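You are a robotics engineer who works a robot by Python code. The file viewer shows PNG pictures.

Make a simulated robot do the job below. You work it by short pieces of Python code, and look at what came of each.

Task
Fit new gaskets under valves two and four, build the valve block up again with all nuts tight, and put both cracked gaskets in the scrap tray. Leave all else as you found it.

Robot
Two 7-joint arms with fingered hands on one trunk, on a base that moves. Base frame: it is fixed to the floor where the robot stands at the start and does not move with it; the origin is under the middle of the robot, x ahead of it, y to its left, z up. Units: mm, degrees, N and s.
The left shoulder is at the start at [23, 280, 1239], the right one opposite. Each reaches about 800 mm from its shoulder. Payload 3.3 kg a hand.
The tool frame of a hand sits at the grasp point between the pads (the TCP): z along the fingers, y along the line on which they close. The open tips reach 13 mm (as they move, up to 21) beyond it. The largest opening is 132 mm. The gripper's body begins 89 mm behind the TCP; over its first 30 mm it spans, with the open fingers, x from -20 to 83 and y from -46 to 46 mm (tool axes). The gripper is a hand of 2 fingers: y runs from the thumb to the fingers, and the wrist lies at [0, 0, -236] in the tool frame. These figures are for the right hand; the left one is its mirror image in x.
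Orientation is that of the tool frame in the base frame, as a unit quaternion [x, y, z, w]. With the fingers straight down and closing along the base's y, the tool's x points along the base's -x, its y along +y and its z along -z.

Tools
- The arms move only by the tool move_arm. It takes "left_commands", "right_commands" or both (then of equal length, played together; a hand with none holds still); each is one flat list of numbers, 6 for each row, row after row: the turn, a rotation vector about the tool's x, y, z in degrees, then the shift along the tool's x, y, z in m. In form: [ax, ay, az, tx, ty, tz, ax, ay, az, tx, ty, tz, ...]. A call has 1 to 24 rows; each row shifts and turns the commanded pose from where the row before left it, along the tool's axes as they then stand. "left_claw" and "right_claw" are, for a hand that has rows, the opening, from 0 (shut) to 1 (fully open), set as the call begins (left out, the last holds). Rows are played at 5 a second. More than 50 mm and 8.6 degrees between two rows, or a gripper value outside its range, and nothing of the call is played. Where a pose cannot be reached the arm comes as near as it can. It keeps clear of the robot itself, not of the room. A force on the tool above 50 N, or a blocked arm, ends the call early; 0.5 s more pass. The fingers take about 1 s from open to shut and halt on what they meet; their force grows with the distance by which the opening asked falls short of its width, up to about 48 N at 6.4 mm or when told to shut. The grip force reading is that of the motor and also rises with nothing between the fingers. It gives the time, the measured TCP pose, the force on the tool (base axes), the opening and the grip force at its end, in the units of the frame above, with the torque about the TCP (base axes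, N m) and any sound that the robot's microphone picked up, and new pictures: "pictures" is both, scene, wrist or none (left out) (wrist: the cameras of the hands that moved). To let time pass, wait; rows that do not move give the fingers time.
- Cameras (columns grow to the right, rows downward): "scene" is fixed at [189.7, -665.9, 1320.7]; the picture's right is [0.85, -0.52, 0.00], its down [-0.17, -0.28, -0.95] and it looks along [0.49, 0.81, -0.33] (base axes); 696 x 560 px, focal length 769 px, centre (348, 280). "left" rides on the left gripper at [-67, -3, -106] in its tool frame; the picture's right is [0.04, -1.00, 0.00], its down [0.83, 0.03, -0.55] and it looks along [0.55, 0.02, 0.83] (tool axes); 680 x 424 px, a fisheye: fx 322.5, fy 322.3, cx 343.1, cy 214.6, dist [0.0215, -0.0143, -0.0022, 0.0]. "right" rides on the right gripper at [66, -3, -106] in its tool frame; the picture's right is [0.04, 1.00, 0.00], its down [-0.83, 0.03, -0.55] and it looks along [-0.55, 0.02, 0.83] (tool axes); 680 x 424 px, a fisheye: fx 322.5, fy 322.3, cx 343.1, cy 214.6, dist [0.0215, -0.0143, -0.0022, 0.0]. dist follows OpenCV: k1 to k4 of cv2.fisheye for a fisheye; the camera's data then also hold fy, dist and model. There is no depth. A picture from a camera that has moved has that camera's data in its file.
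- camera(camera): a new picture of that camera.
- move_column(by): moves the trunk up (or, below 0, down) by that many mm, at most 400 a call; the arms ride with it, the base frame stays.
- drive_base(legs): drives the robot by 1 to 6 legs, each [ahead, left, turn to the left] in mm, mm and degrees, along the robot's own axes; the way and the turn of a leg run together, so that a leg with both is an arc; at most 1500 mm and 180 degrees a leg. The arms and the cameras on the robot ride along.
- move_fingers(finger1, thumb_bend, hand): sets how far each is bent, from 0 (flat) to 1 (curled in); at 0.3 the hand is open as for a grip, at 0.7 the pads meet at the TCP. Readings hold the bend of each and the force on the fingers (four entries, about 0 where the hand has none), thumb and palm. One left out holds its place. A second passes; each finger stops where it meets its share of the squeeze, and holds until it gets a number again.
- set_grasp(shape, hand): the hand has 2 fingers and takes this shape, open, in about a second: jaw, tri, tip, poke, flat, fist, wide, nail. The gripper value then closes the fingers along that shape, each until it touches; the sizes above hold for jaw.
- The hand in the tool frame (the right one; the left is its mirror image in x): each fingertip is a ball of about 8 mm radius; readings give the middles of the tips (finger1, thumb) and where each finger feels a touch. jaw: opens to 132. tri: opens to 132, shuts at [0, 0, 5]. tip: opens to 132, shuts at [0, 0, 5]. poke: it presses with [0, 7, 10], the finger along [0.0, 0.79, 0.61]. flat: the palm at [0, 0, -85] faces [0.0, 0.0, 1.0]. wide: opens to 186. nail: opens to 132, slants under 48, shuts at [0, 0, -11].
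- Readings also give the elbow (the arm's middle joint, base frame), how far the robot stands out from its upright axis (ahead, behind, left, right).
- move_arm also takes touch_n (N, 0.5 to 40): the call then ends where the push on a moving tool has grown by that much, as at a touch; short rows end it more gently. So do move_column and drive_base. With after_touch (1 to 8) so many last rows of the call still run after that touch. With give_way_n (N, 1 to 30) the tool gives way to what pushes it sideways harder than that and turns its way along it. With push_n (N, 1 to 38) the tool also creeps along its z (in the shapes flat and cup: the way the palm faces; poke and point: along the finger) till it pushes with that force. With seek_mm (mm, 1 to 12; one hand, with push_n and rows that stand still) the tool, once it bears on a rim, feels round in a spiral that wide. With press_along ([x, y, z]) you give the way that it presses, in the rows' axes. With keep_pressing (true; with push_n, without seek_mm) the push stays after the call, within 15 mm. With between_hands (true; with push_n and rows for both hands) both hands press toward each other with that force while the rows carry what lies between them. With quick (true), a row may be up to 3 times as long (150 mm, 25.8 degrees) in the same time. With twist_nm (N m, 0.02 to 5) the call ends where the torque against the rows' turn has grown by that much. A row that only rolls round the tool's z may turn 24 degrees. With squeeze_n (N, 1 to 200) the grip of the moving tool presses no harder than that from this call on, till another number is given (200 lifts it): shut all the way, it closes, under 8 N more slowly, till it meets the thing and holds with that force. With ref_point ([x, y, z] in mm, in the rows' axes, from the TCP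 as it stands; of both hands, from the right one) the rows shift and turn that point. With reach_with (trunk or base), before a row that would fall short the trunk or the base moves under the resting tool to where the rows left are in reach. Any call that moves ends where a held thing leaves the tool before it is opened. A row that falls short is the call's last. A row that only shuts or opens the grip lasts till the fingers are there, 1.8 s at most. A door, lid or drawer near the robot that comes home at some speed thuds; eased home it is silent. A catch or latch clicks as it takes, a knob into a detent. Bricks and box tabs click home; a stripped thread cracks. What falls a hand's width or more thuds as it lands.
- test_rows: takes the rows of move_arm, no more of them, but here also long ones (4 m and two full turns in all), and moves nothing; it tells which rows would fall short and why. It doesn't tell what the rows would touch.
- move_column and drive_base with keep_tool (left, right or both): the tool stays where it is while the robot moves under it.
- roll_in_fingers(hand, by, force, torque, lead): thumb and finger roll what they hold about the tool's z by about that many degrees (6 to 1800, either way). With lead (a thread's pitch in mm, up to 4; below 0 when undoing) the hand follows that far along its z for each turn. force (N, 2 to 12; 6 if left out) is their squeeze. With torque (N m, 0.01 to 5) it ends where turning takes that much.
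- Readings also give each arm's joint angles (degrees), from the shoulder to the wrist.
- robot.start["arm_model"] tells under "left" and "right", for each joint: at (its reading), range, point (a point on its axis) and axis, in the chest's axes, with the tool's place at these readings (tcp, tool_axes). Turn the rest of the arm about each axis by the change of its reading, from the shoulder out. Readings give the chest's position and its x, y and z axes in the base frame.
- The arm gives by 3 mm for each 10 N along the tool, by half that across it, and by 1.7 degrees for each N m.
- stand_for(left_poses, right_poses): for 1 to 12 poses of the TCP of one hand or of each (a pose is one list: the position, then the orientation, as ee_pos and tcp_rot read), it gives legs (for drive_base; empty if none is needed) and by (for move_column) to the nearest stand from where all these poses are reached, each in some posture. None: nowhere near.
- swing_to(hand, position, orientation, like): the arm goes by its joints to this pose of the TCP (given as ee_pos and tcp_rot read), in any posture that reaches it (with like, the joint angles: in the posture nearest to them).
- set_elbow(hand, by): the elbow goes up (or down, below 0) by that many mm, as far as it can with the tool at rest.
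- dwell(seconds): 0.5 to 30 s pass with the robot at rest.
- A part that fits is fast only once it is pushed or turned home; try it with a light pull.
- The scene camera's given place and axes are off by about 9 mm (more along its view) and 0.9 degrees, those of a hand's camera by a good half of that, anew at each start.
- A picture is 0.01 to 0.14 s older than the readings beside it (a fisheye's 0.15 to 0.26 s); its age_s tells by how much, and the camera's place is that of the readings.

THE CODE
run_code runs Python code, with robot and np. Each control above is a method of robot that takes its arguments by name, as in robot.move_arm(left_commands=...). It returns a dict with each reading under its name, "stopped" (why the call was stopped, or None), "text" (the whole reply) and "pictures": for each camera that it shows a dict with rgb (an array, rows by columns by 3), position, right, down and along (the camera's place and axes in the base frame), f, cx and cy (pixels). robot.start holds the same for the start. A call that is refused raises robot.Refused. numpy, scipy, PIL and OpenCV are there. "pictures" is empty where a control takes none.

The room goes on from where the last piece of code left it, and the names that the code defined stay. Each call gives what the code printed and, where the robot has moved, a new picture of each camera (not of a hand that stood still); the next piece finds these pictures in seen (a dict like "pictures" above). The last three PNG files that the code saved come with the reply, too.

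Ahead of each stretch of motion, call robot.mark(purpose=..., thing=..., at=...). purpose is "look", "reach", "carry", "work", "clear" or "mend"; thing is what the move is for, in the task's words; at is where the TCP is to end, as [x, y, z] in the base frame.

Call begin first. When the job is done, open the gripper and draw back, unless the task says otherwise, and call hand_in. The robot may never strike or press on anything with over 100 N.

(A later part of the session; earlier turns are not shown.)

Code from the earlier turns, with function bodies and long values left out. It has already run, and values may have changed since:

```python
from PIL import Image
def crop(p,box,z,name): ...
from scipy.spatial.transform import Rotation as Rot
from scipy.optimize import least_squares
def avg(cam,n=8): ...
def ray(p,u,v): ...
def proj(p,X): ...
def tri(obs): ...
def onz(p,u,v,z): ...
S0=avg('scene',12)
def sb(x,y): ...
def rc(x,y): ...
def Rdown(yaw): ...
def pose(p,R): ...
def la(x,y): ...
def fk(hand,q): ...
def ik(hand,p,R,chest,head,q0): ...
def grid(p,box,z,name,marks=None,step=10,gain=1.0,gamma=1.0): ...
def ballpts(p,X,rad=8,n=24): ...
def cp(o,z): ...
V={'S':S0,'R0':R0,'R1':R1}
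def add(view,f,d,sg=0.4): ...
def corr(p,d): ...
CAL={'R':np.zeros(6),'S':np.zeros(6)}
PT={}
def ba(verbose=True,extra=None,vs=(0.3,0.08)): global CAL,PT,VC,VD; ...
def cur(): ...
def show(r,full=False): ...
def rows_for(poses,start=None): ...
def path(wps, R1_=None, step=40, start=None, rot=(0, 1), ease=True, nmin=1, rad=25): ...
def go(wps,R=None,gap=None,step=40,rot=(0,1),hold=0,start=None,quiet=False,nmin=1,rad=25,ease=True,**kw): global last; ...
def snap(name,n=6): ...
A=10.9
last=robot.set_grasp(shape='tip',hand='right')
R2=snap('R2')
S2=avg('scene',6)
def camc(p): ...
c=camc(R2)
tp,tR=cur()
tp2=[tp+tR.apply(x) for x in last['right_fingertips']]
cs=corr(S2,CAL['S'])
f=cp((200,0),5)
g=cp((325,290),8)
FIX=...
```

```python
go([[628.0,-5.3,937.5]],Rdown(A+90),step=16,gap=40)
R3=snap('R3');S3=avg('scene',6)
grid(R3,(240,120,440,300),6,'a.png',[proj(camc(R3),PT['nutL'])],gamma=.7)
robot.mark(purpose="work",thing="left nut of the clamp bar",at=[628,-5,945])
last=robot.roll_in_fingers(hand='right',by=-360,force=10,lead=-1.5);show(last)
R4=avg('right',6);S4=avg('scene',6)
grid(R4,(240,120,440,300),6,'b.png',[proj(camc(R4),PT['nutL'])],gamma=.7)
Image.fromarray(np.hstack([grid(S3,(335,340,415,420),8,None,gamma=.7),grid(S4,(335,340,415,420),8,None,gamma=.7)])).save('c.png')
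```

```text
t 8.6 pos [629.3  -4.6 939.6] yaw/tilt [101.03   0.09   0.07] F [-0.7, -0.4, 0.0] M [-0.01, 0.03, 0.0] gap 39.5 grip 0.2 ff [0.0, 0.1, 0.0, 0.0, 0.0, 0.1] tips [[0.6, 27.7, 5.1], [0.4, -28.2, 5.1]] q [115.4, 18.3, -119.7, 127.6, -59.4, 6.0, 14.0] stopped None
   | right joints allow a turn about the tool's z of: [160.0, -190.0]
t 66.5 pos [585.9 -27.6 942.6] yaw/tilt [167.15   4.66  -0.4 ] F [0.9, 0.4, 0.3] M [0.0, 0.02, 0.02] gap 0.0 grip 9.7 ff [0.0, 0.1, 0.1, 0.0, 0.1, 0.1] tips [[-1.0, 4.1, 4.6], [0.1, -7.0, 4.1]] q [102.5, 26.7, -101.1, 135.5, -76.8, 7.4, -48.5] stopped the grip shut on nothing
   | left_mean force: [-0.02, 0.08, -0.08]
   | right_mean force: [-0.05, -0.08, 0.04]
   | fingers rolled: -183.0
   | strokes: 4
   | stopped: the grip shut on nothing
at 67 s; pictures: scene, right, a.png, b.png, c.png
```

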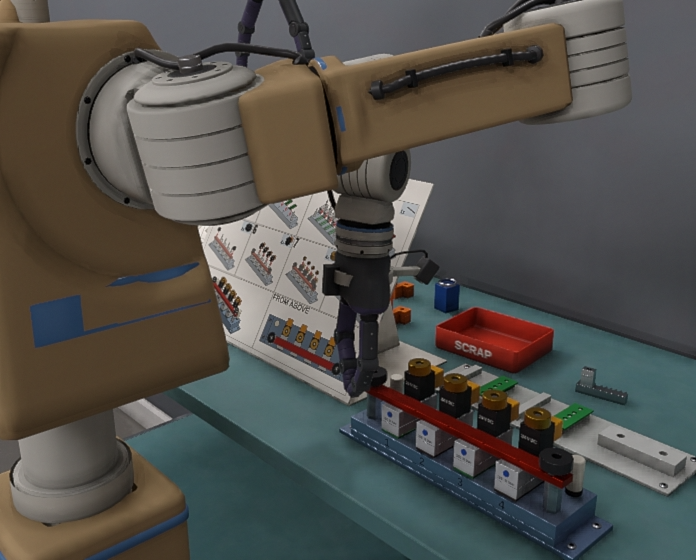

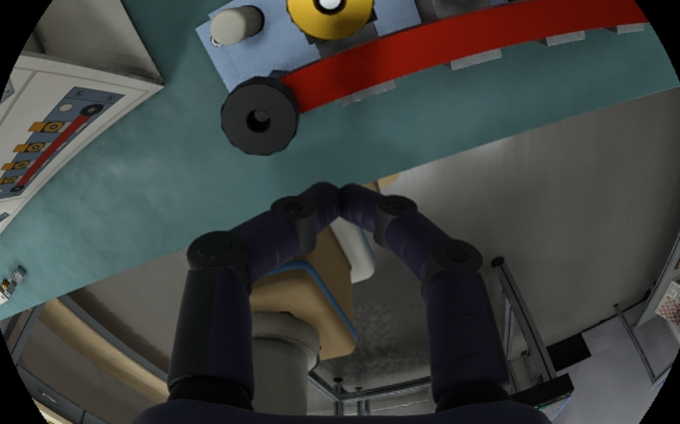

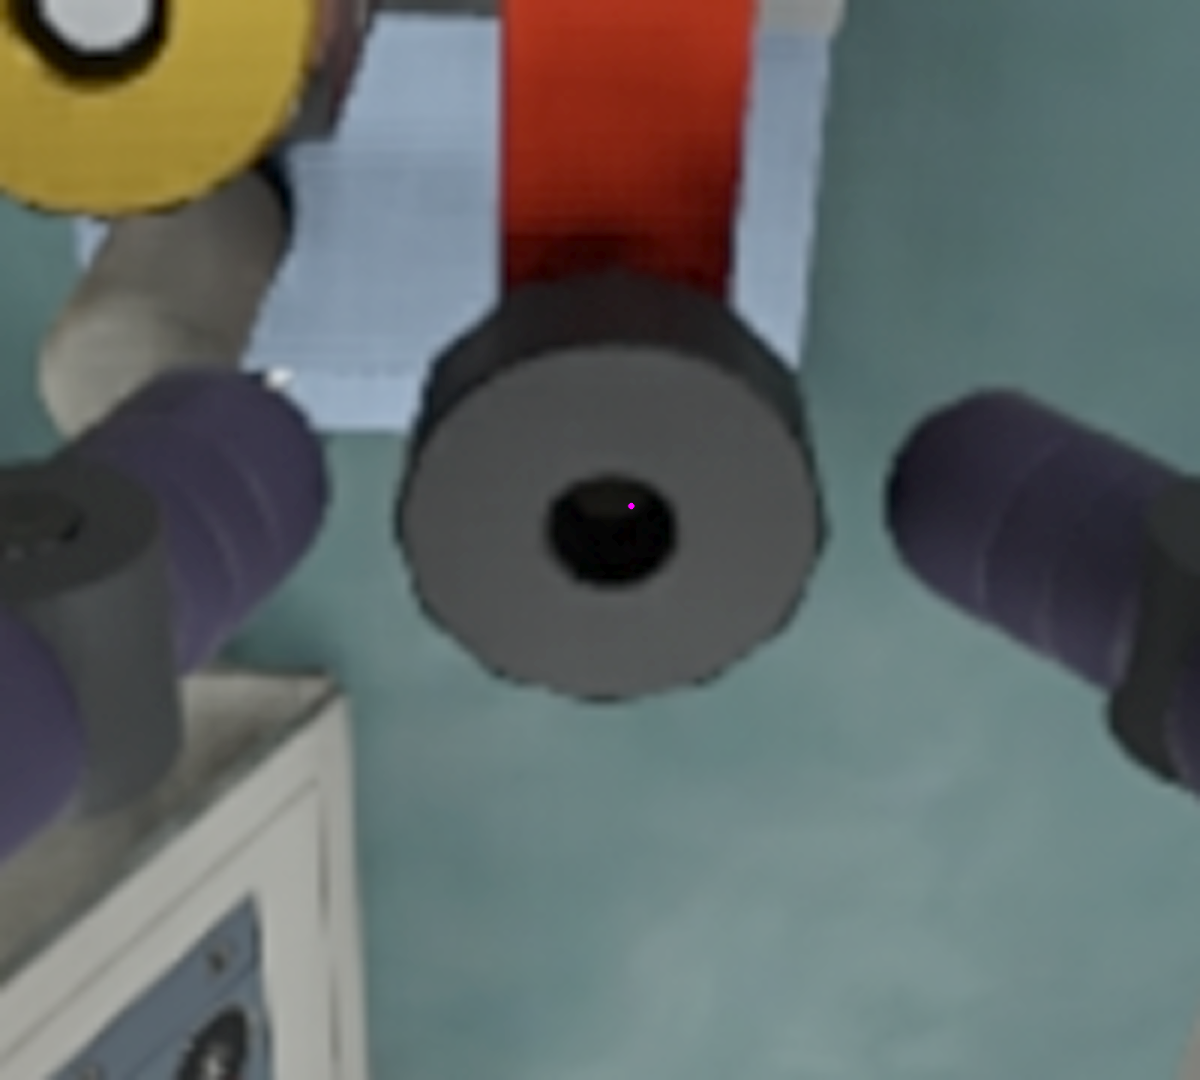

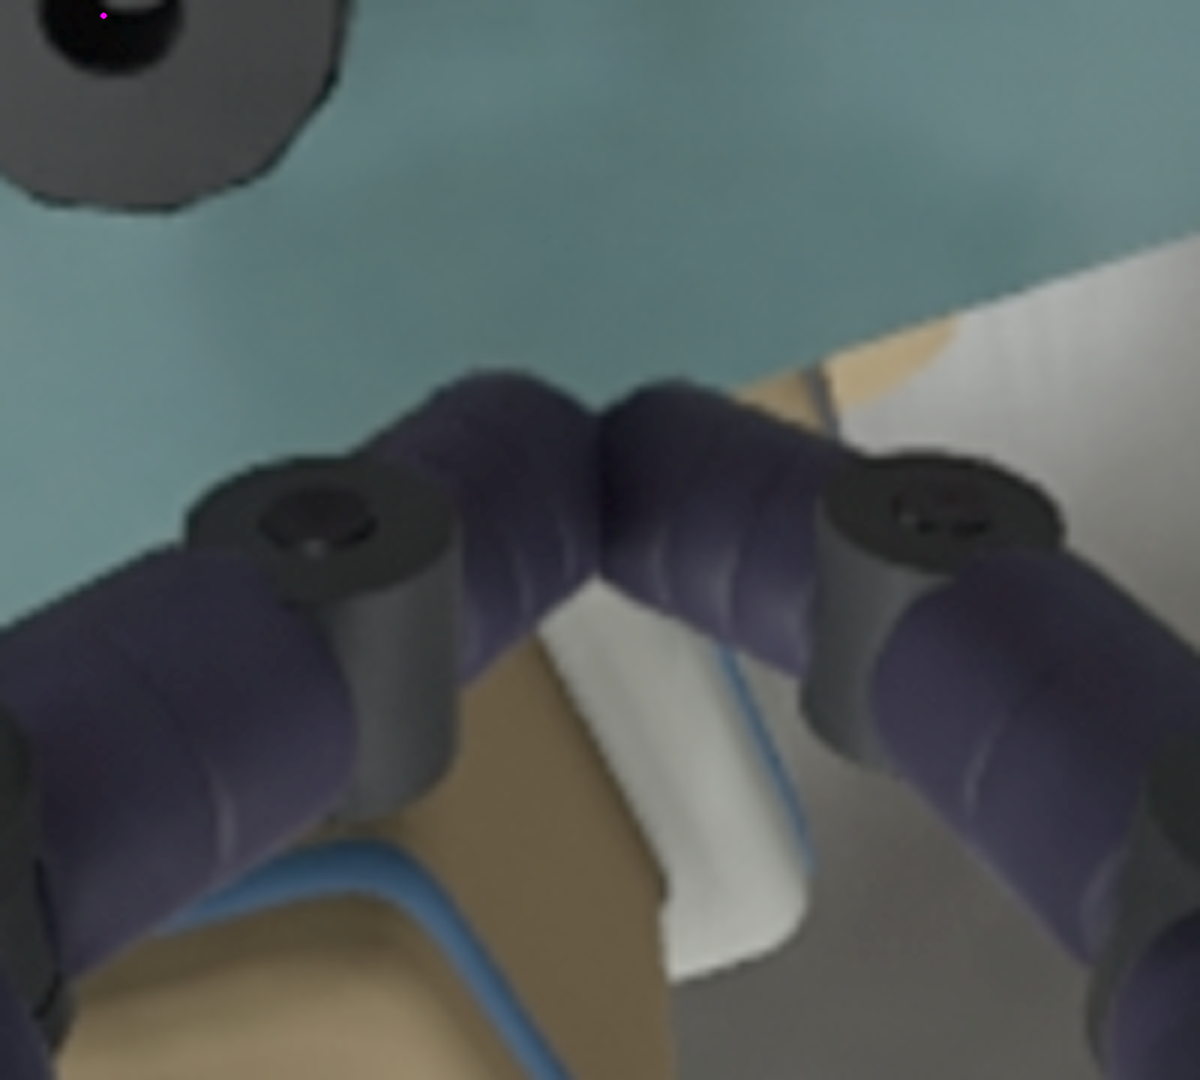

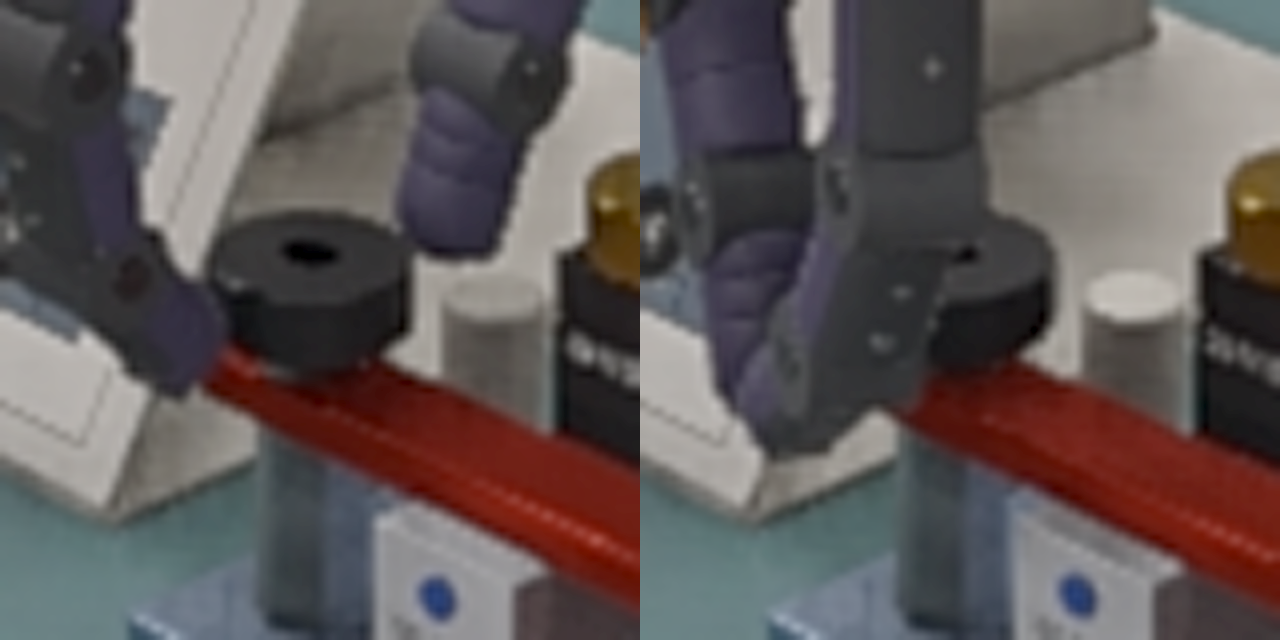

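```python
R4['tcp']=cur();V['R4']=R4
d=np.abs(S4['rgb'].astype(int)-S0['rgb'].astype(int)).max(2)
Image.fromarray(np.clip(d[150:,300:]*4,0,255).astype(np.uint8)).resize((1188,1230)).save('a.png')
grid(R4,(180,0,420,170),5,'b.png',[proj(camc(R4),PT[k]) for k in PT],gamma=.7)
print(last['text'])
```

```text
t: 66.5
left_ee_pos: [669.8, 306.4, 1254.1]
left_tcp_rot: [-0.09, 0.996, 0.001, -0.001]
left_contact_force: [-0.3, 0.5, 0.4]
left_mean force: [-0.02, 0.08, -0.08]
left_moment: [0.0, -0.02, 0.01]
left_finger_gap: 131.9
left_finger_force: 0.1
left_shape: jaw
left_bend: [0.3, 0.3]
left_finger forces: [0.0, 0.0, 0.0, 0.1, 0.0, 0.1]
left_fingertips: [[-0.5, 72.7, 4.9], [0.2, -74.5, 5.2]]
left_joint angles: [154.9, -10.4, -142.4, 66.0, -71.0, 81.5, -122.8]
left_elbow: [439.4, 350.5, 1484.4]
right_ee_pos: [585.9, -27.6, 942.6]
right_tcp_rot: [0.993, -0.112, -0.04, 0.008]
right_contact_force: [0.9, 0.4, 0.3]
right_mean force: [-0.05, -0.08, 0.04]
right_moment: [0.0, 0.02, 0.02]
right_finger_gap: 0.0
right_finger_force: 9.7
right_shape: tip
right_bend: [0.72, 0.7]
right_finger forces: [0.0, 0.1, 0.1, 0.0, 0.1, 0.1]
right_fingertips: [[-1.0, 4.1, 4.6], [0.1, -7.0, 4.1]]
right_joint angles: [102.5, 26.7, -101.1, 135.5, -76.8, 7.4, -48.5]
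right_elbow: [667.8, -215.6, 1288.9]
trunk travel left (down, up): [-522.0, 239.0]
robot x, y, heading: [311.6, 111.4, 10.6]
stands out: [481.0, 284.0, 340.0, 451.0]
chest position: [316.4, 113.4, 1240.0]
chest axes: [[0.9837, 0.1787, -0.0188], [-0.1787, 0.9839, 0.0008], [0.0186, 0.0026, 0.9998]]
fingers rolled: -183.0
strokes: 4
stopped: the grip shut on nothing
at 67 s; pictures: a.png, b.png
```

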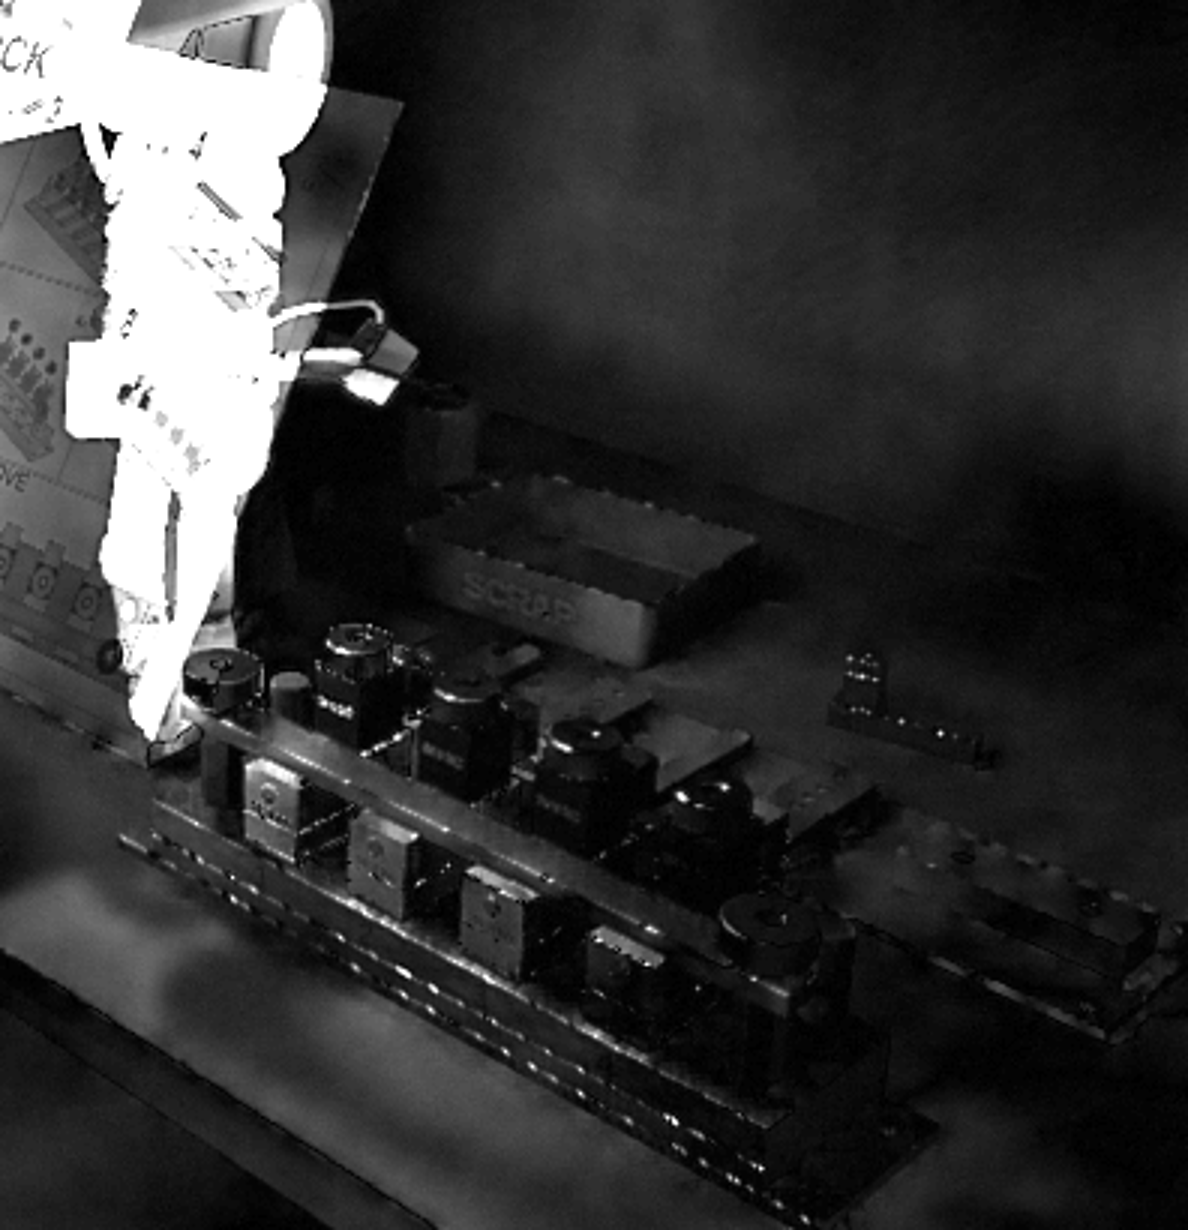

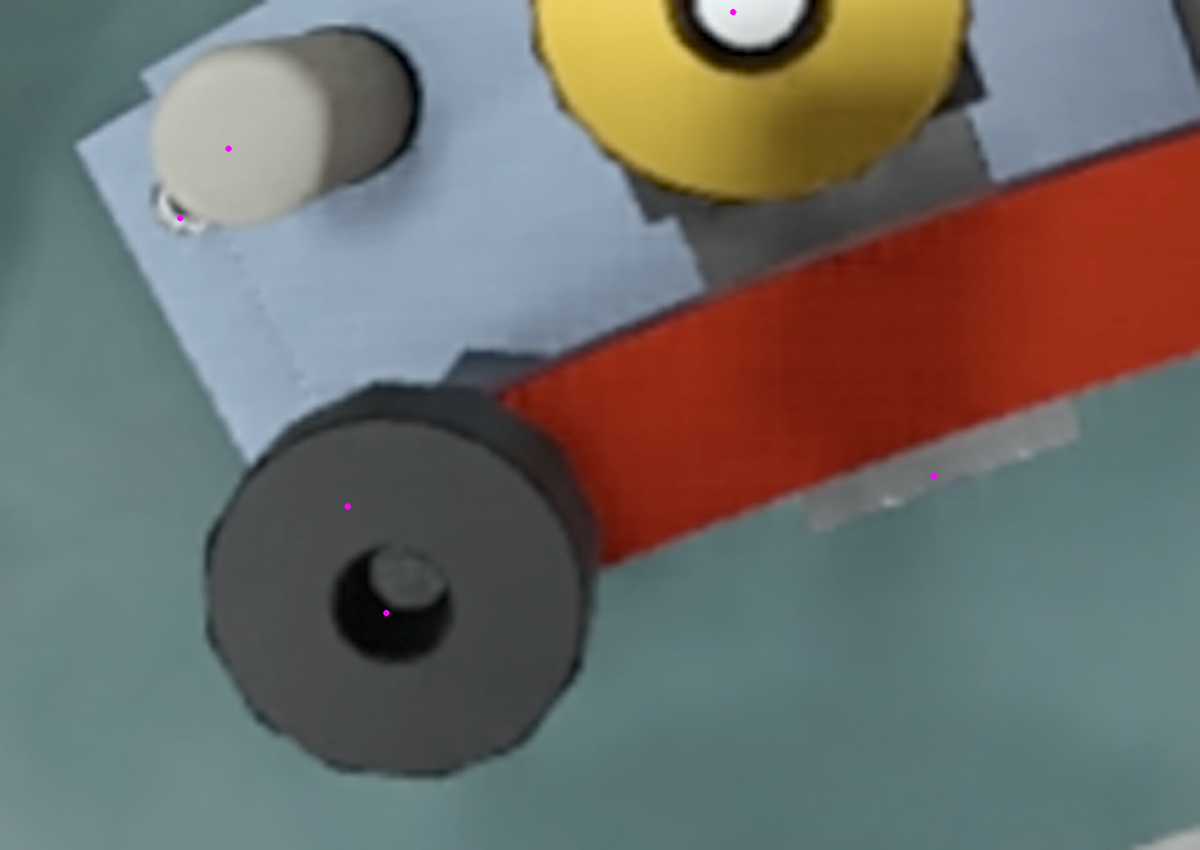

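```python
add('R3',cp((240,120),6),{'nutL':(612,530)},0.5)
add('R4',cp((180,0),5),{'nutL':(393,603),'silL':(240,136),'scrL2':(180,207)},0.6)
add('R4',cp((180,0),5),{'b1':(750,-10)},1.0)
ba(verbose=False,vs=(0.7,0.12));print(CAL,VD,{k:PT[k].round(1) for k in ['nutL','nutR','b1','b4','silL']})
robot.mark(purpose="mend",thing="left nut of the clamp bar",at=[628,-5,937])
last=robot.set_grasp(shape='jaw',hand='right');show(last)
n=PT['nutL']
go([[590,-25,975],[n[0],n[1],975],[n[0],n[1],958]],Rdown(80),gap=40,step=20)
CMD=(np.array([n[0],n[1],958.]),Rdown(80))
R5=snap('R5');S5=avg('scene',6)
grid(R5,(220,70,440,270),5,'a.png',[proj(camc(R5),PT[k]) for k in PT],gamma=.7)
grid(S5,(325,300,445,420),8,'b.png',gamma=.7)
```

```text
{'R': array([ 0.13071259,  1.155589  , -9.42906461,  0.46658153,  0.30258263,  0.44787635]), 'S': array([-3.4385335 , -3.27175442,  1.94811332, -0.2032044 ,  0.23639838,  0.32719839])} {'R0': array([ 0.67438555,  1.58673241,  1.53446215,  0.1107062 ,  0.12936186, -0.03012903]), 'R1': array([ 0.18426091, -0.45588439,  0.24033644,  0.03251149,  0.24427802, -0.09903132]), 'R2': array([-0.2030503 ,  0.9018059 , -1.07410172, -0.02625875, -0.27849783,  0.19590797]), 'R3': array([ 0.88226631, -1.05234325, -0.02735453,  0.06133286,  0.05356143,  0.00141567]), 'R4': array([-0.90982108,  0.51449835,  0.37625809, -0.02694085, -0.01707417, -0.01543872])} {'nutL': array([628.7,  -4.6, 937.7]), 'nutR': array([ 674.1, -239.2,  936.8]), 'b1': array([666.4, -40.1, 953.2]), 'b4': array([ 695.3, -193.1,  952.4]), 'silL': array([666.1,   2.3, 918.3])}
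t 67.4 pos [585.9 -27.5 942.6] yaw/tilt [167.15   4.66  -0.4 ] F [0.6, 0.2, 0.0] M [-0.03, 0.01, -0.05] gap 124.7 grip 0.0 ff [0.0, 0.1, 0.0, 0.1, 0.1, 0.0] tips [[-0.7, 66.0, 8.1], [-0.2, -72.5, 5.7]] q [102.5, 26.7, -101.1, 135.5, -76.8, 7.4, -48.5] stopped None
t 71.1 pos [628.7  -6.4 960.1] yaw/tilt [79.61 -0.15 -0.18] F [0.1, -0.3, 0.1] M [-0.07, 0.03, -0.03] gap 39.9 grip 0.0 ff [0.1, 0.0, 0.1, 0.1, 0.0, 0.0] tips [[-0.3, 27.1, 5.4], [-0.6, -28.8, 5.0]] q [112.2, 21.8, -109.1, 128.3, -69.7, 8.8, 35.5] stopped None
   | right joints allow a turn about the tool's z of: [130.0, -210.0]
at 71 s; pictures: scene, right, a.png, b.png
```

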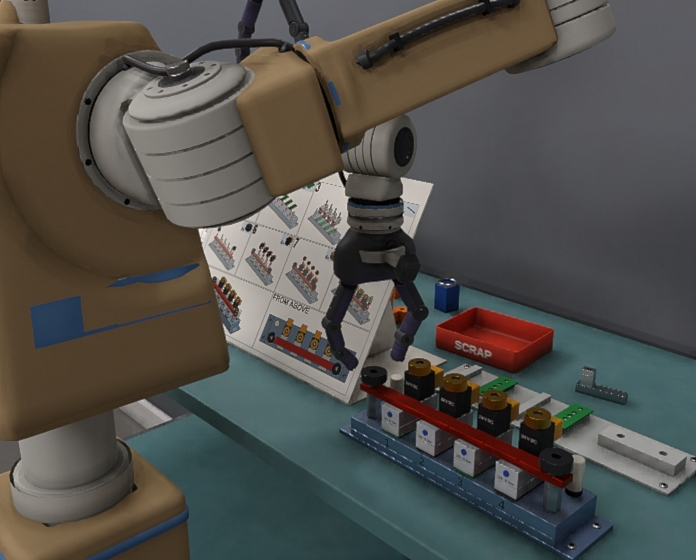

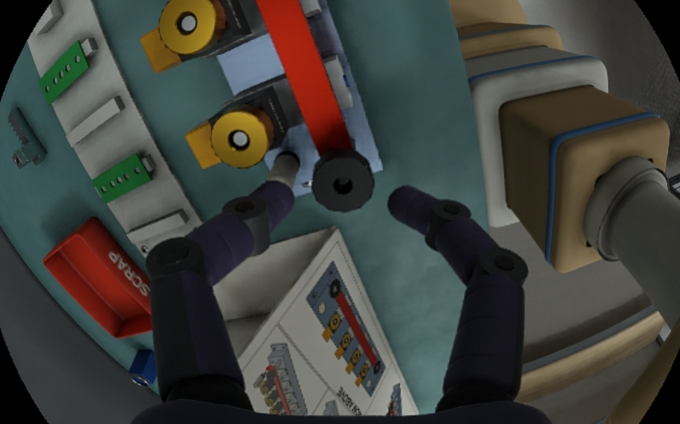

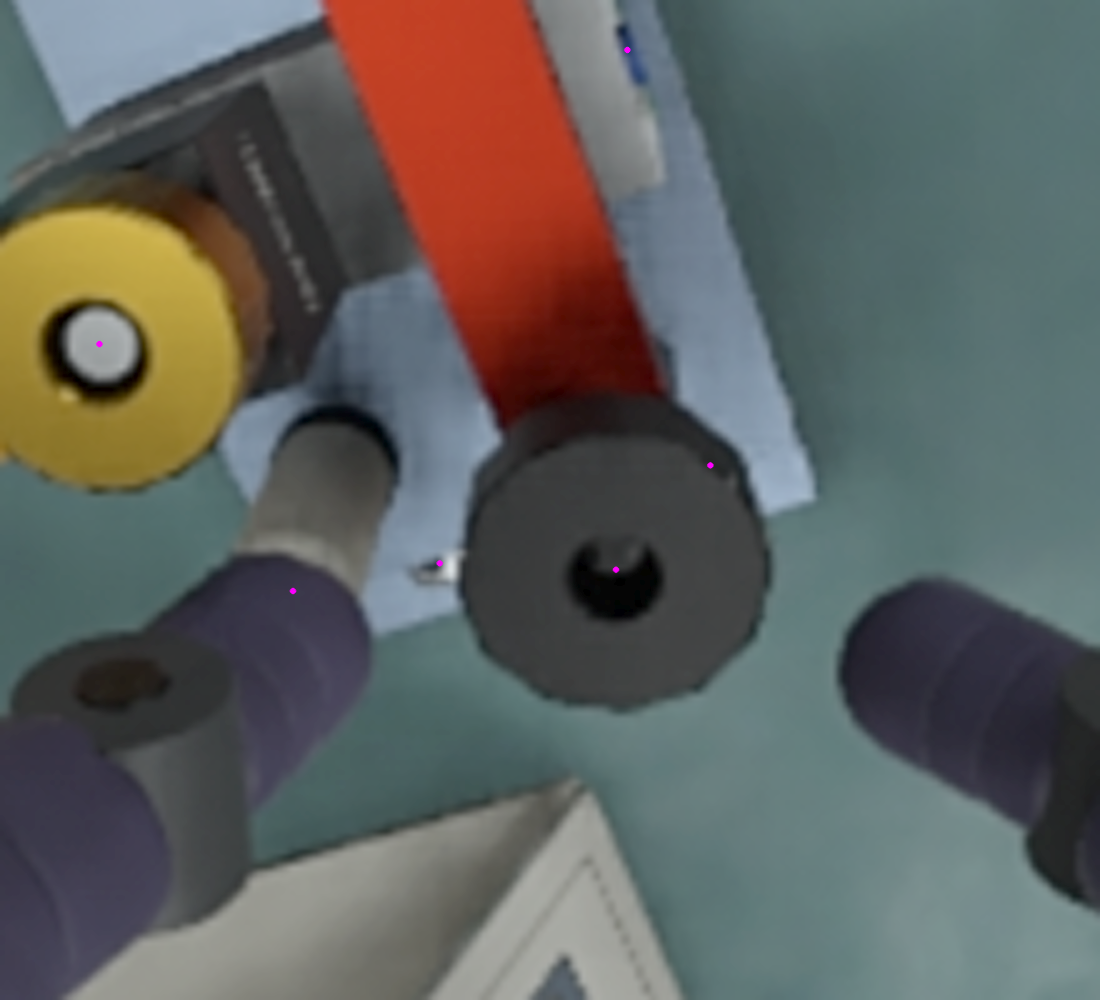

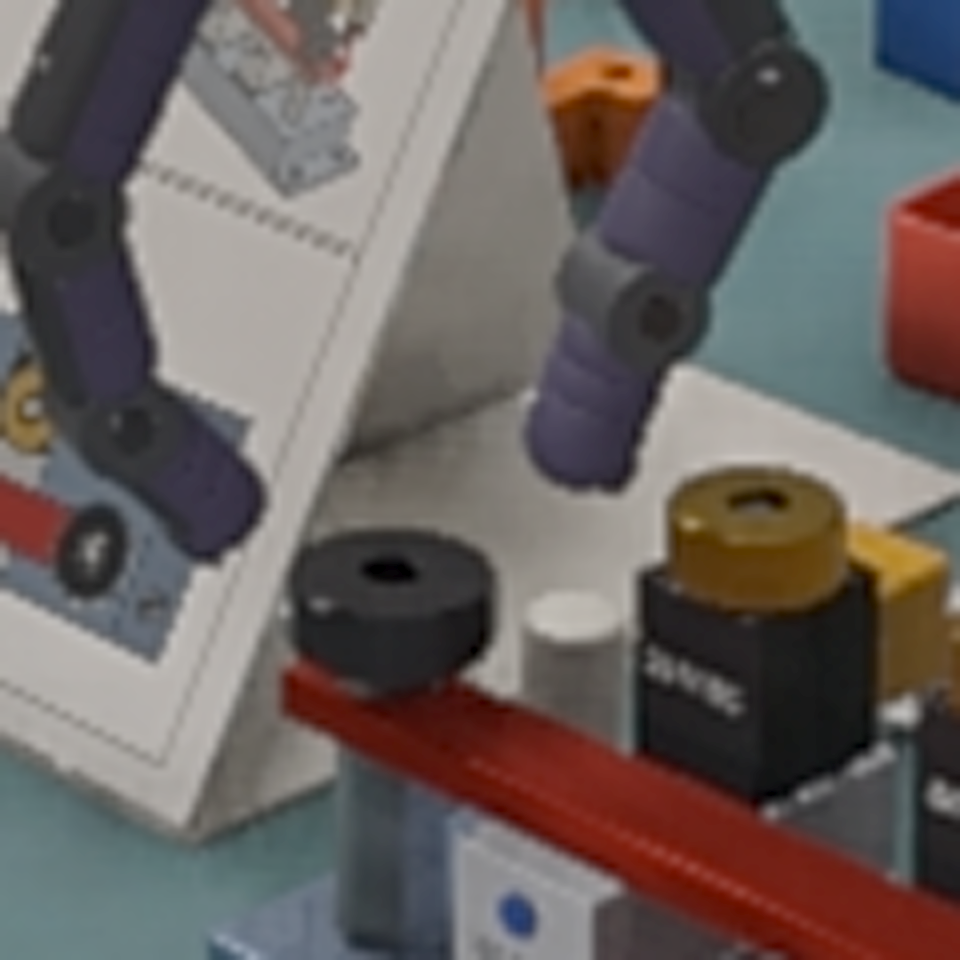

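```python
def loc(p,obs,prior=None,sp=0.9,sr=0.12):
    # true TCP position for picture p, from known points
    tp,tR=p['tcp']
    def cam(x):
        q=corr(p,CAL['R']+np.r_[0,0,0,x[3:]]);q['position']=q['position']+x[:3];return q
    def f(x):
        q=cam(x);res=[(proj(q,PT[k] if isinstance(k,str) else k)-uv)/sg for k,uv,sg in obs]
        if prior is not None: res.append((tp+x[:3]-prior[0])/prior[1])
        return np.concatenate(res+[x[:3]/sp,x[3:]/sr])
    o=least_squares(f,np.zeros(6));p['cam']=cam(o.x)
    print('offset from reading',o.x.round(2),'res',o.fun[:2*len(obs)].round(1))
    return tp+o.x[:3]
f=cp((220,70),5)
add('R5',f,{'nutL':(615,576),'b1':(96,351)},0.4);add('R5',f,{'dot1':(634,55)},0.8)
e=loc(R5,[('nutL',f(615,576),.4),('b1',f(96,351),.4),('dot1',f(634,55),.8)]);print(e)
EST=(e,Rot.from_quat(last['right_tcp_rot']))
LOG=[]
def mv(wps,R=None,**kw):
    # move from the running estimate of the commanded pose
    global EST
    R=R if R is not None else EST[1]
    r=go(wps,R,start=EST,**kw);EST=(np.array(wps[-1],float),R)
    d=np.array(r['right_ee_pos'])-EST[0];dr=np.degrees((Rot.from_quat(r['right_tcp_rot'])*R.inv()).as_rotvec());LOG.append(np.r_[d,dr])
    if not kw.get('quiet'): print('   reading-est',d.round(1),dr.round(2))
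    return r
def claw(gap,n=3,quiet=False,**kw):
    global last
    last=robot.move_arm(right_commands=[0.]*6*n,right_claw=gap/132,**kw)
    if not quiet: show(last);print('   reading-est',(np.array(last['right_ee_pos'])-EST[0]).round(1))
    return last
n=PT['nutL']
mv([[n[0],n[1],937.6]],Rdown(86),gap=36,step=10)
R6=snap('R6')
claw(0,n=3,squeeze_n=35)
R7=avg('right',6);S7=avg('scene',6)
Image.fromarray(np.hstack([grid(R6,(270,140,420,260),5,None,gamma=.7),grid(R7,(270,140,420,260),5,None,gamma=.7)])).save('a.png')
grid(S7,(325,320,445,420),8,'b.png',gamma=.7)
```

```text
offset from reading [-0.09 -0.31 -0.75  0.02 -0.01 -0.03] res [ 0.3  0.2  0.5 -0.2 -1.7 -0.2]
[628.60518739  -6.70978823 959.35199454]
t 72.3 pos [630.3  -4.  936.2] yaw/tilt [85.7   0.25 -0.07] F [-0.2, -0.1, 1.0] M [0.03, -0.05, -0.02] gap 36.8 grip 0.0 ff [0.1, 0.1, 0.0, 0.0, 0.0, 0.1] tips [[-0.7, 26.6, 5.2], [0.2, -26.6, 5.2]] q [108.7, 21.0, -111.0, 126.8, -68.6, 4.9, 28.3] stopped None
   | right joints allow a turn about the tool's z of: [140.0, -200.0]
   reading-est [ 1.6  0.6 -1.4] [-0.07  0.25 -0.3 ]
t 73.9 pos [628.2  -2.2 936.5] yaw/tilt [86.11  0.24  0.09] F [3.2, 3.9, -0.3] M [0.03, 0.07, -0.02] gap 25.3 grip 34.7 ff [30.0, 0.0, 0.0, 0.0, 32.3, 0.0] tips [[0.0, 18.6, 3.8], [0.1, -20.3, 3.8]] q [108.6, 21.0, -111.0, 126.9, -68.5, 4.6, 28.0] stopped None
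   | left_mean force: [0.03, -0.01, 0.13]
   | right_mean force: [1.21, 1.89, -0.02]
   | right_touch: [[1.1, 14.3, 3.6], [0.9, -15.3, 4.1]]
   | right joints allow a turn about the tool's z of: [140.0, -200.0]
   reading-est [-0.5  2.4 -1.1]
at 74 s; pictures: scene, right, a.png, b.png
```

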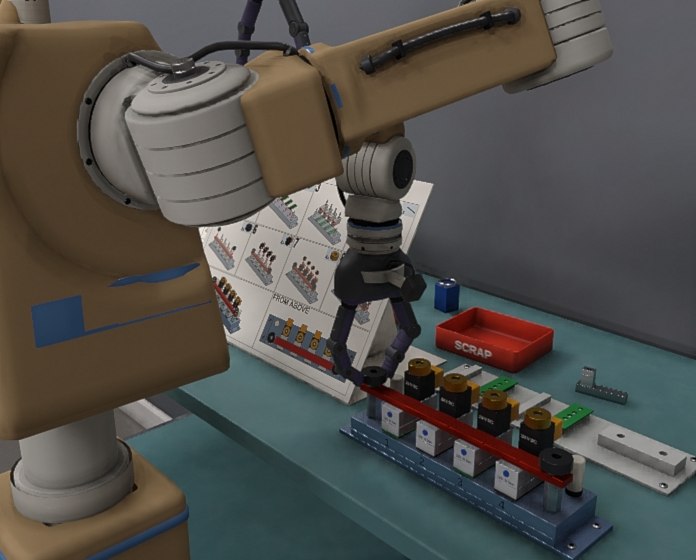

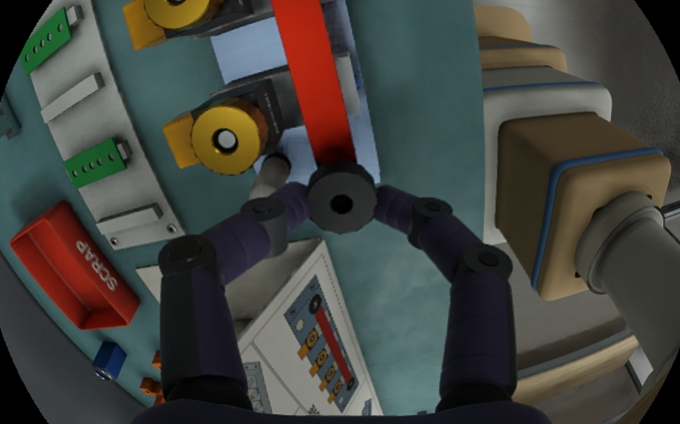

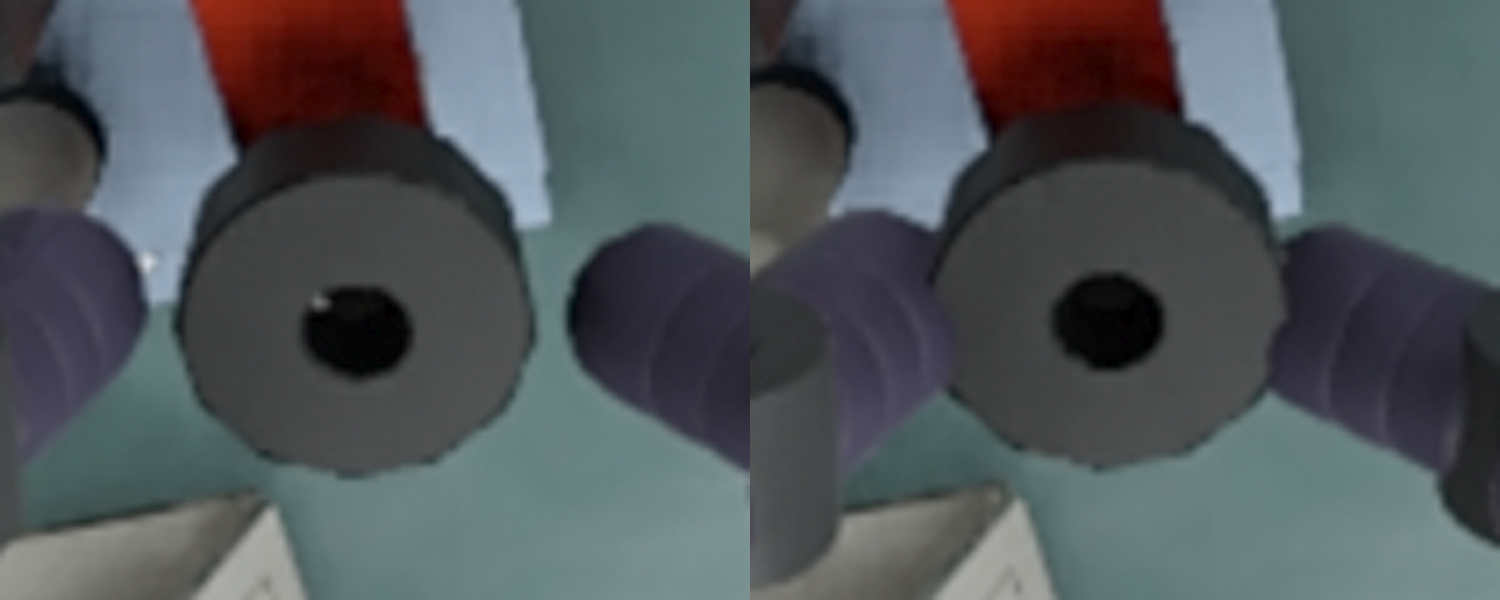

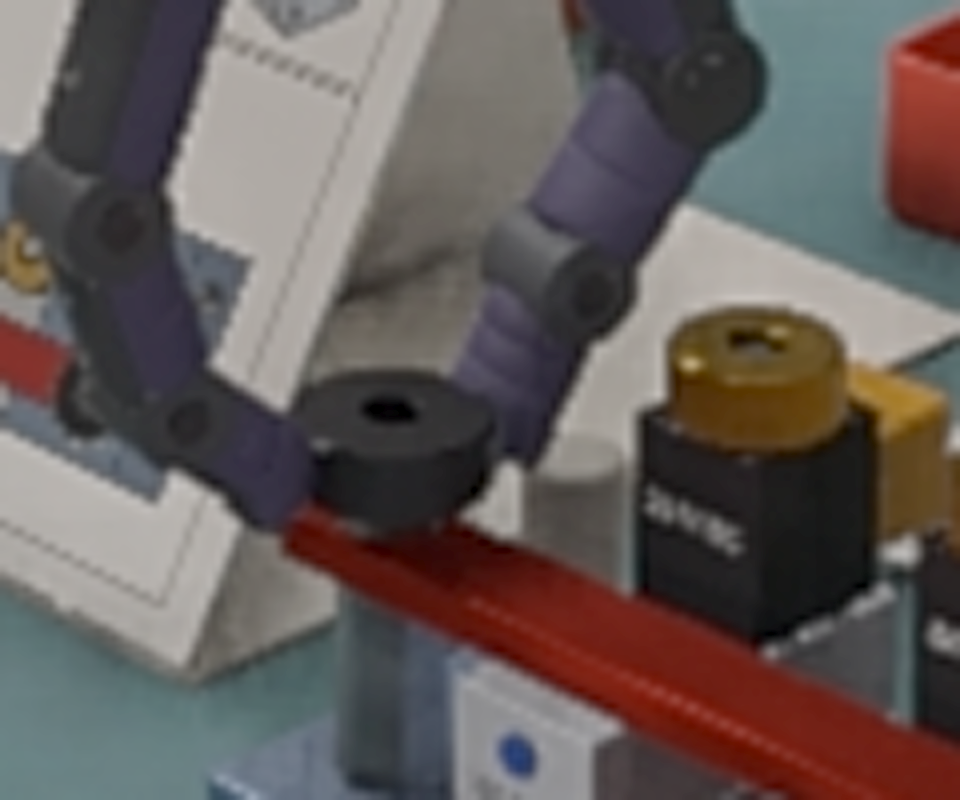

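```python
def toolcam(p):
    # calibrated camera in the tool frame
    c=camc(p);tp,tR=p['tcp'];q=dict(c);q['position']=tR.inv().apply(c['position']-tp)
    for k in('right','down','along'): q[k]=tR.inv().apply(c[k])
    return q
tcs=[toolcam(V[k]) for k in V if k!='S']
TC=dict(tcs[0]);TC.pop('rgb')
for k in('position','right','down','along'): TC[k]=np.mean([t[k] for t in tcs],0);print(k,TC[k].round(4))
def ontool(u,v,z):
    d=ray(TC,u,v);return TC['position']+d*(z-TC['position'][2])/d[2]
def sample(img,uv):
    from scipy.ndimage import map_coordinates
    return np.stack([map_coordinates(img[...,c].astype(float),[uv[...,1],uv[...,0]],order=3,mode='nearest') for c in range(3)],-1)
def hole(p,guess,rad=11):
    # centre of the dark hole in a nut's top
    im=p['rgb'];c=np.array(guess,float)
    for it in range(3):
        t=np.linspace(0,2*np.pi,40,endpoint=False);D=np.c_[np.cos(t),np.sin(t)];rr=np.arange(rad*.55,rad*1.5,.1)
        g=sample(im,c+D[:,None]*rr[None,:,None]).mean(-1);gg=np.gradient(g,axis=1);k=gg.argmax(1)
        E=c+D*rr[k][:,None]
        def res(x): 
            d=E-x[:2];return np.hypot(d[:,0]/x[2],d[:,1]/x[3])*x[2]-x[2]
        o=least_squares(res,[*c,rad,rad*.9],loss='cauchy',f_scale=.3);c=o.x[:2]
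    return o.x
for nm,p in(('open',R6),('shut',R7)):
    h=hole(p,(341,205));print(nm,h.round(2),[ontool(h[0],h[1],z).round(2) for z in(-2,-1,0,1)])
```

```text
position [  71.051    -2.6083 -115.9666]
right [ 0.0371  0.9993 -0.0096]
down [-0.8374  0.0259 -0.546 ]
along [-0.5453  0.0283  0.8377]
open [340.95 205.99  11.25   9.45] [array([ 1.1 ,  0.19, -2.  ]), array([ 0.49,  0.22, -1.  ]), array([-0.13,  0.24,  0.  ]), array([-0.74,  0.27,  1.  ])]
shut [341.11 203.81  11.41   9.92] [array([ 2.16,  0.22, -2.  ]), array([ 1.56,  0.25, -1.  ]), array([0.95, 0.27, 0.  ]), array([0.35, 0.3 , 1.  ])]
at 74 s; pictures: none, as the robot has not moved
```

```python
def turn(angs,dz=0.,quiet=False,hold=0,**kw):
    # angs: degrees per row, anticlockwise seen from above; dz: rise over the whole
    global last,EST
    tot=sum(angs);rows=[]
    for a in angs: rows+=[0,0,-float(a),0,0,-float(dz*a/tot)/1000]
    rows+=[0.]*6*hold
    last=robot.move_arm(right_commands=rows,**kw)
    EST=(EST[0]+[0,0,dz],Rot.from_euler('z',tot,degrees=True)*EST[1])
    if not quiet: show(last);print('   reading-est',(np.array(last['right_ee_pos'])-EST[0]).round(1),np.degrees((Rot.from_quat(last['right_tcp_rot'])*EST[1].inv()).as_rotvec()).round(1))
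    return last
robot.mark(purpose="work",thing="left nut of the clamp bar",at=[628.7,-4.6,945])
turn([3,5,7,10,14,18,18,18,12],dz=0.4,twist_nm=0.9)
R8=avg('right',6);S8=avg('scene',6)
Image.fromarray(np.hstack([grid(R7,(270,140,420,260),5,None,gamma=.7),grid(R8,(270,140,420,260),5,None,gamma=.7)])).save('a.png')
grid(S8,(325,320,445,420),8,'b.png',gamma=.7)
h=hole(R8,(341,205));print(h.round(2),ontool(h[0],h[1],-1))
```

```text
t 76.1 pos [626.   -6.3 936.9] yaw/tilt [-169.1     0.35    0.08] F [-6.0, -1.3, 0.1] M [-0.05, 0.03, -0.04] gap 25.7 grip 35.1 ff [33.2, 0.0, 0.0, 0.1, 33.3, 0.0] tips [[0.0, 18.6, 3.8], [0.3, -19.3, 3.5]] q [112.1, 19.7, -116.0, 127.3, -63.4, 5.3, -76.3] stopped None
   | right_touch: [[0.5, 14.0, 3.5], [1.1, -14.6, 3.3]]
   | right joints allow a turn about the tool's z of: [250.0, -90.0]
   reading-est [-2.7 -1.7 -1.1] [ 0.1  0.4 -0.1]
[342.38 204.39  11.39   9.59] [ 1.2866855   0.78811467 -1.        ]
at 76 s; pictures: scene, right, a.png, b.png
```

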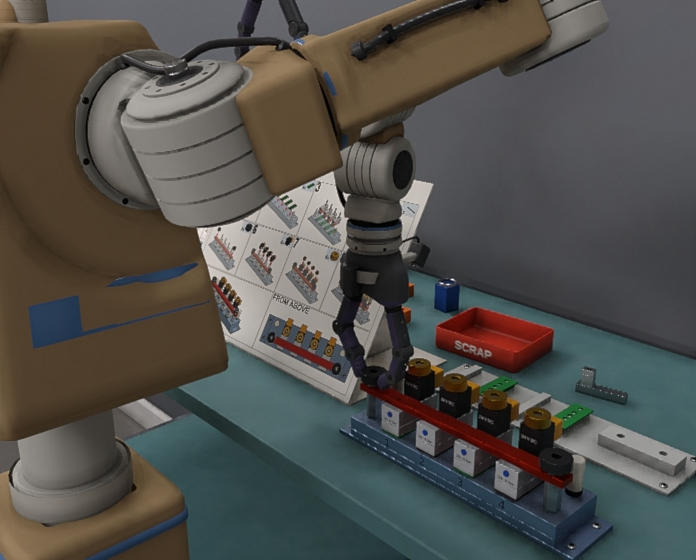

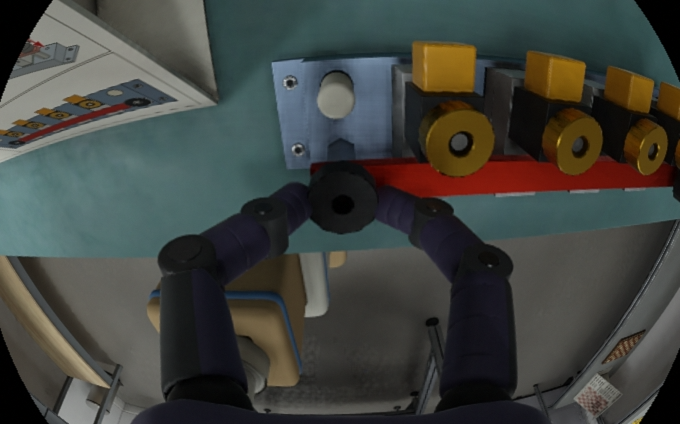

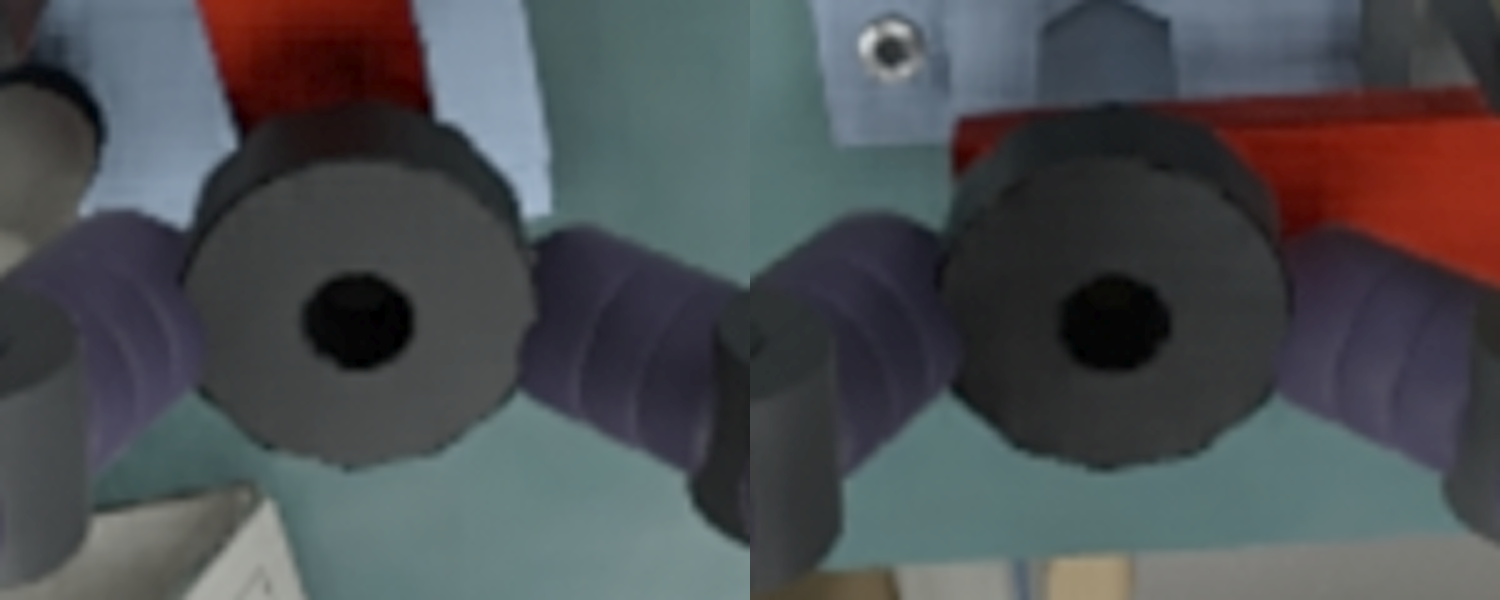

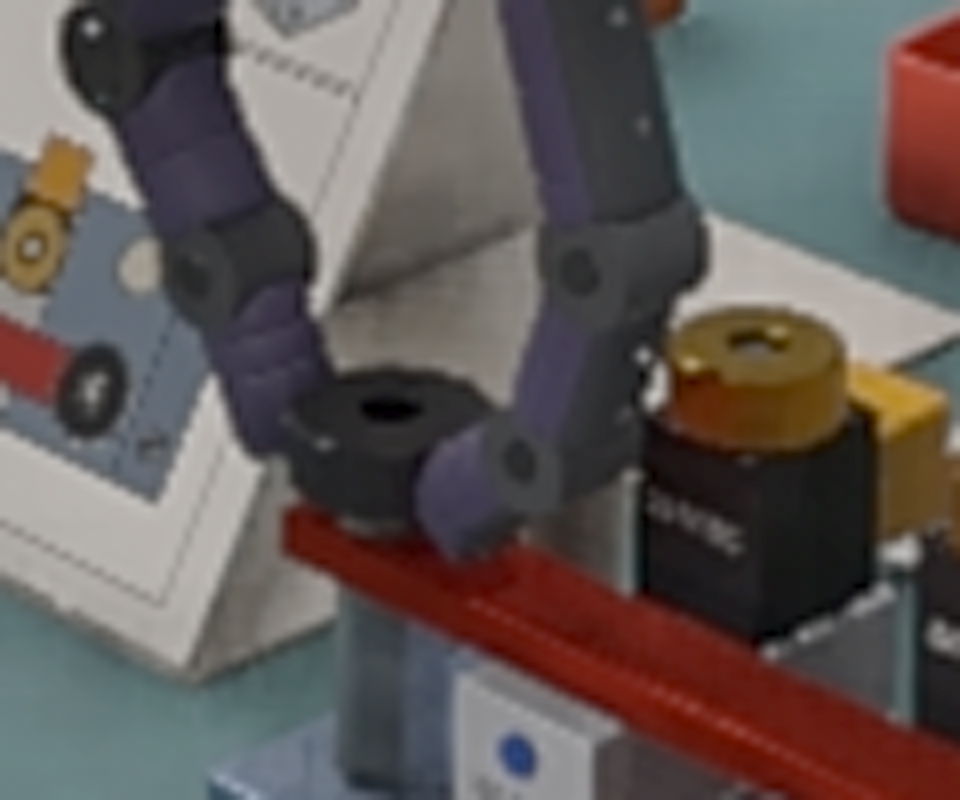

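```python
def st(r,tag=''):
    p=robot.camera(camera='right')['pictures']['right'];h=hole(p,(341,205))
    print(tag,'t',r['t'],'pos',r['right_ee_pos'],'est',EST[0].round(1),'F',r.get('right_mean force',r['right_contact_force']),'Mz',r['right_moment'][2],'gap',r['right_finger_gap'],'hole',h[:3].round(1),'touch',r.get('right_touch'),r['stopped'],[l for l in r['text'].split('\n') if 'sound' in l or 'heard' in l])
    return h
def stroke(tot,dz,gap,sq=None,hold=0,shift=(0,0),**kw):
    # set the fingers, then turn by tot (anticlockwise from above) while rising dz
    global last,EST
    n=int(np.ceil(abs(tot)/22.));w=np.ones(n);
    if n>2: w[0]=w[-1]=.9
    w/=w.sum();rows=[0.]*6;R=EST[1]
    for a in w:
        t=R.inv().apply(np.array([shift[0],shift[1],dz])*a)/1000
        rows+=[0,0,-float(tot*a),*map(float,t)];R=Rot.from_euler('z',tot*a,degrees=True)*R
    rows+=[0.]*6*hold
    if sq: kw['squeeze_n']=sq
    last=robot.move_arm(right_commands=rows,right_claw=gap/132,**kw)
    EST=(EST[0]+[shift[0],shift[1],dz],R)
    return last
for i in range(3):
    st(stroke(-105,-0.7 if i else 0,34,shift=(-0.4,0) if i==0 else (0,0)),'back')
    r=stroke(105,1.2,0,sq=15,hold=3);st(r,'turn')
    if r['stopped'] or r['right_mean force'][2]>-0.5: break
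S9=avg('scene',6)
Image.fromarray(np.hstack([grid(S8,(345,345,405,405),10,None,gamma=.7),grid(S9,(345,345,405,405),10,None,gamma=.7)])).save('a.png')
```

```text
back t 79.0 pos [629.0, -4.7, 937.7] est [628.3  -4.6 938. ] F [0.2, -0.5, -0.2] Mz 0.02 gap 33.0 hole [339.9 208.6  11.3] touch [None, [-0.1, -14.3, 4.5]] None []
turn t 81.5 pos [629.5, -5.1, 938.6] est [628.3  -4.6 939.2] F [-0.2, -2.51, -0.88] Mz -0.04 gap 25.9 hole [338.8 208.1  11.2] touch [[-0.1, 13.9, 5.2], [-0.1, -14.8, 4.0]] None []
back t 83.8 pos [629.6, -4.8, 938.9] est [628.3  -4.6 938.5] F [-0.5, -0.3, 0.4] Mz 0.01 gap 32.9 hole [340.4 209.3  11.1] touch None None []
turn t 86.2 pos [630.3, -3.9, 938.4] est [628.3  -4.6 939.7] F [1.36, -1.41, -0.79] Mz -0.03 gap 25.5 hole [340.8 207.8  11.5] touch [[-0.4, 14.9, 5.4], [0.8, -14.7, 4.1]] None []
back t 88.5 pos [628.1, -4.5, 938.6] est [628.3  -4.6 939. ] F [-0.6, 0.6, 1.2] Mz 0.0 gap 35.1 hole [339.2 205.8  11.3] touch None None []
turn t 91.2 pos [629.1, -5.9, 938.8] est [628.3  -4.6 940.2] F [-0.61, -3.61, 0.09] Mz -0.07 gap 24.9 hole [340.9 205.2  11.3] touch [[0.1, 14.1, 4.8], [-0.5, -15.1, 4.4]] None []
at 91 s; pictures: scene, right, a.png
```

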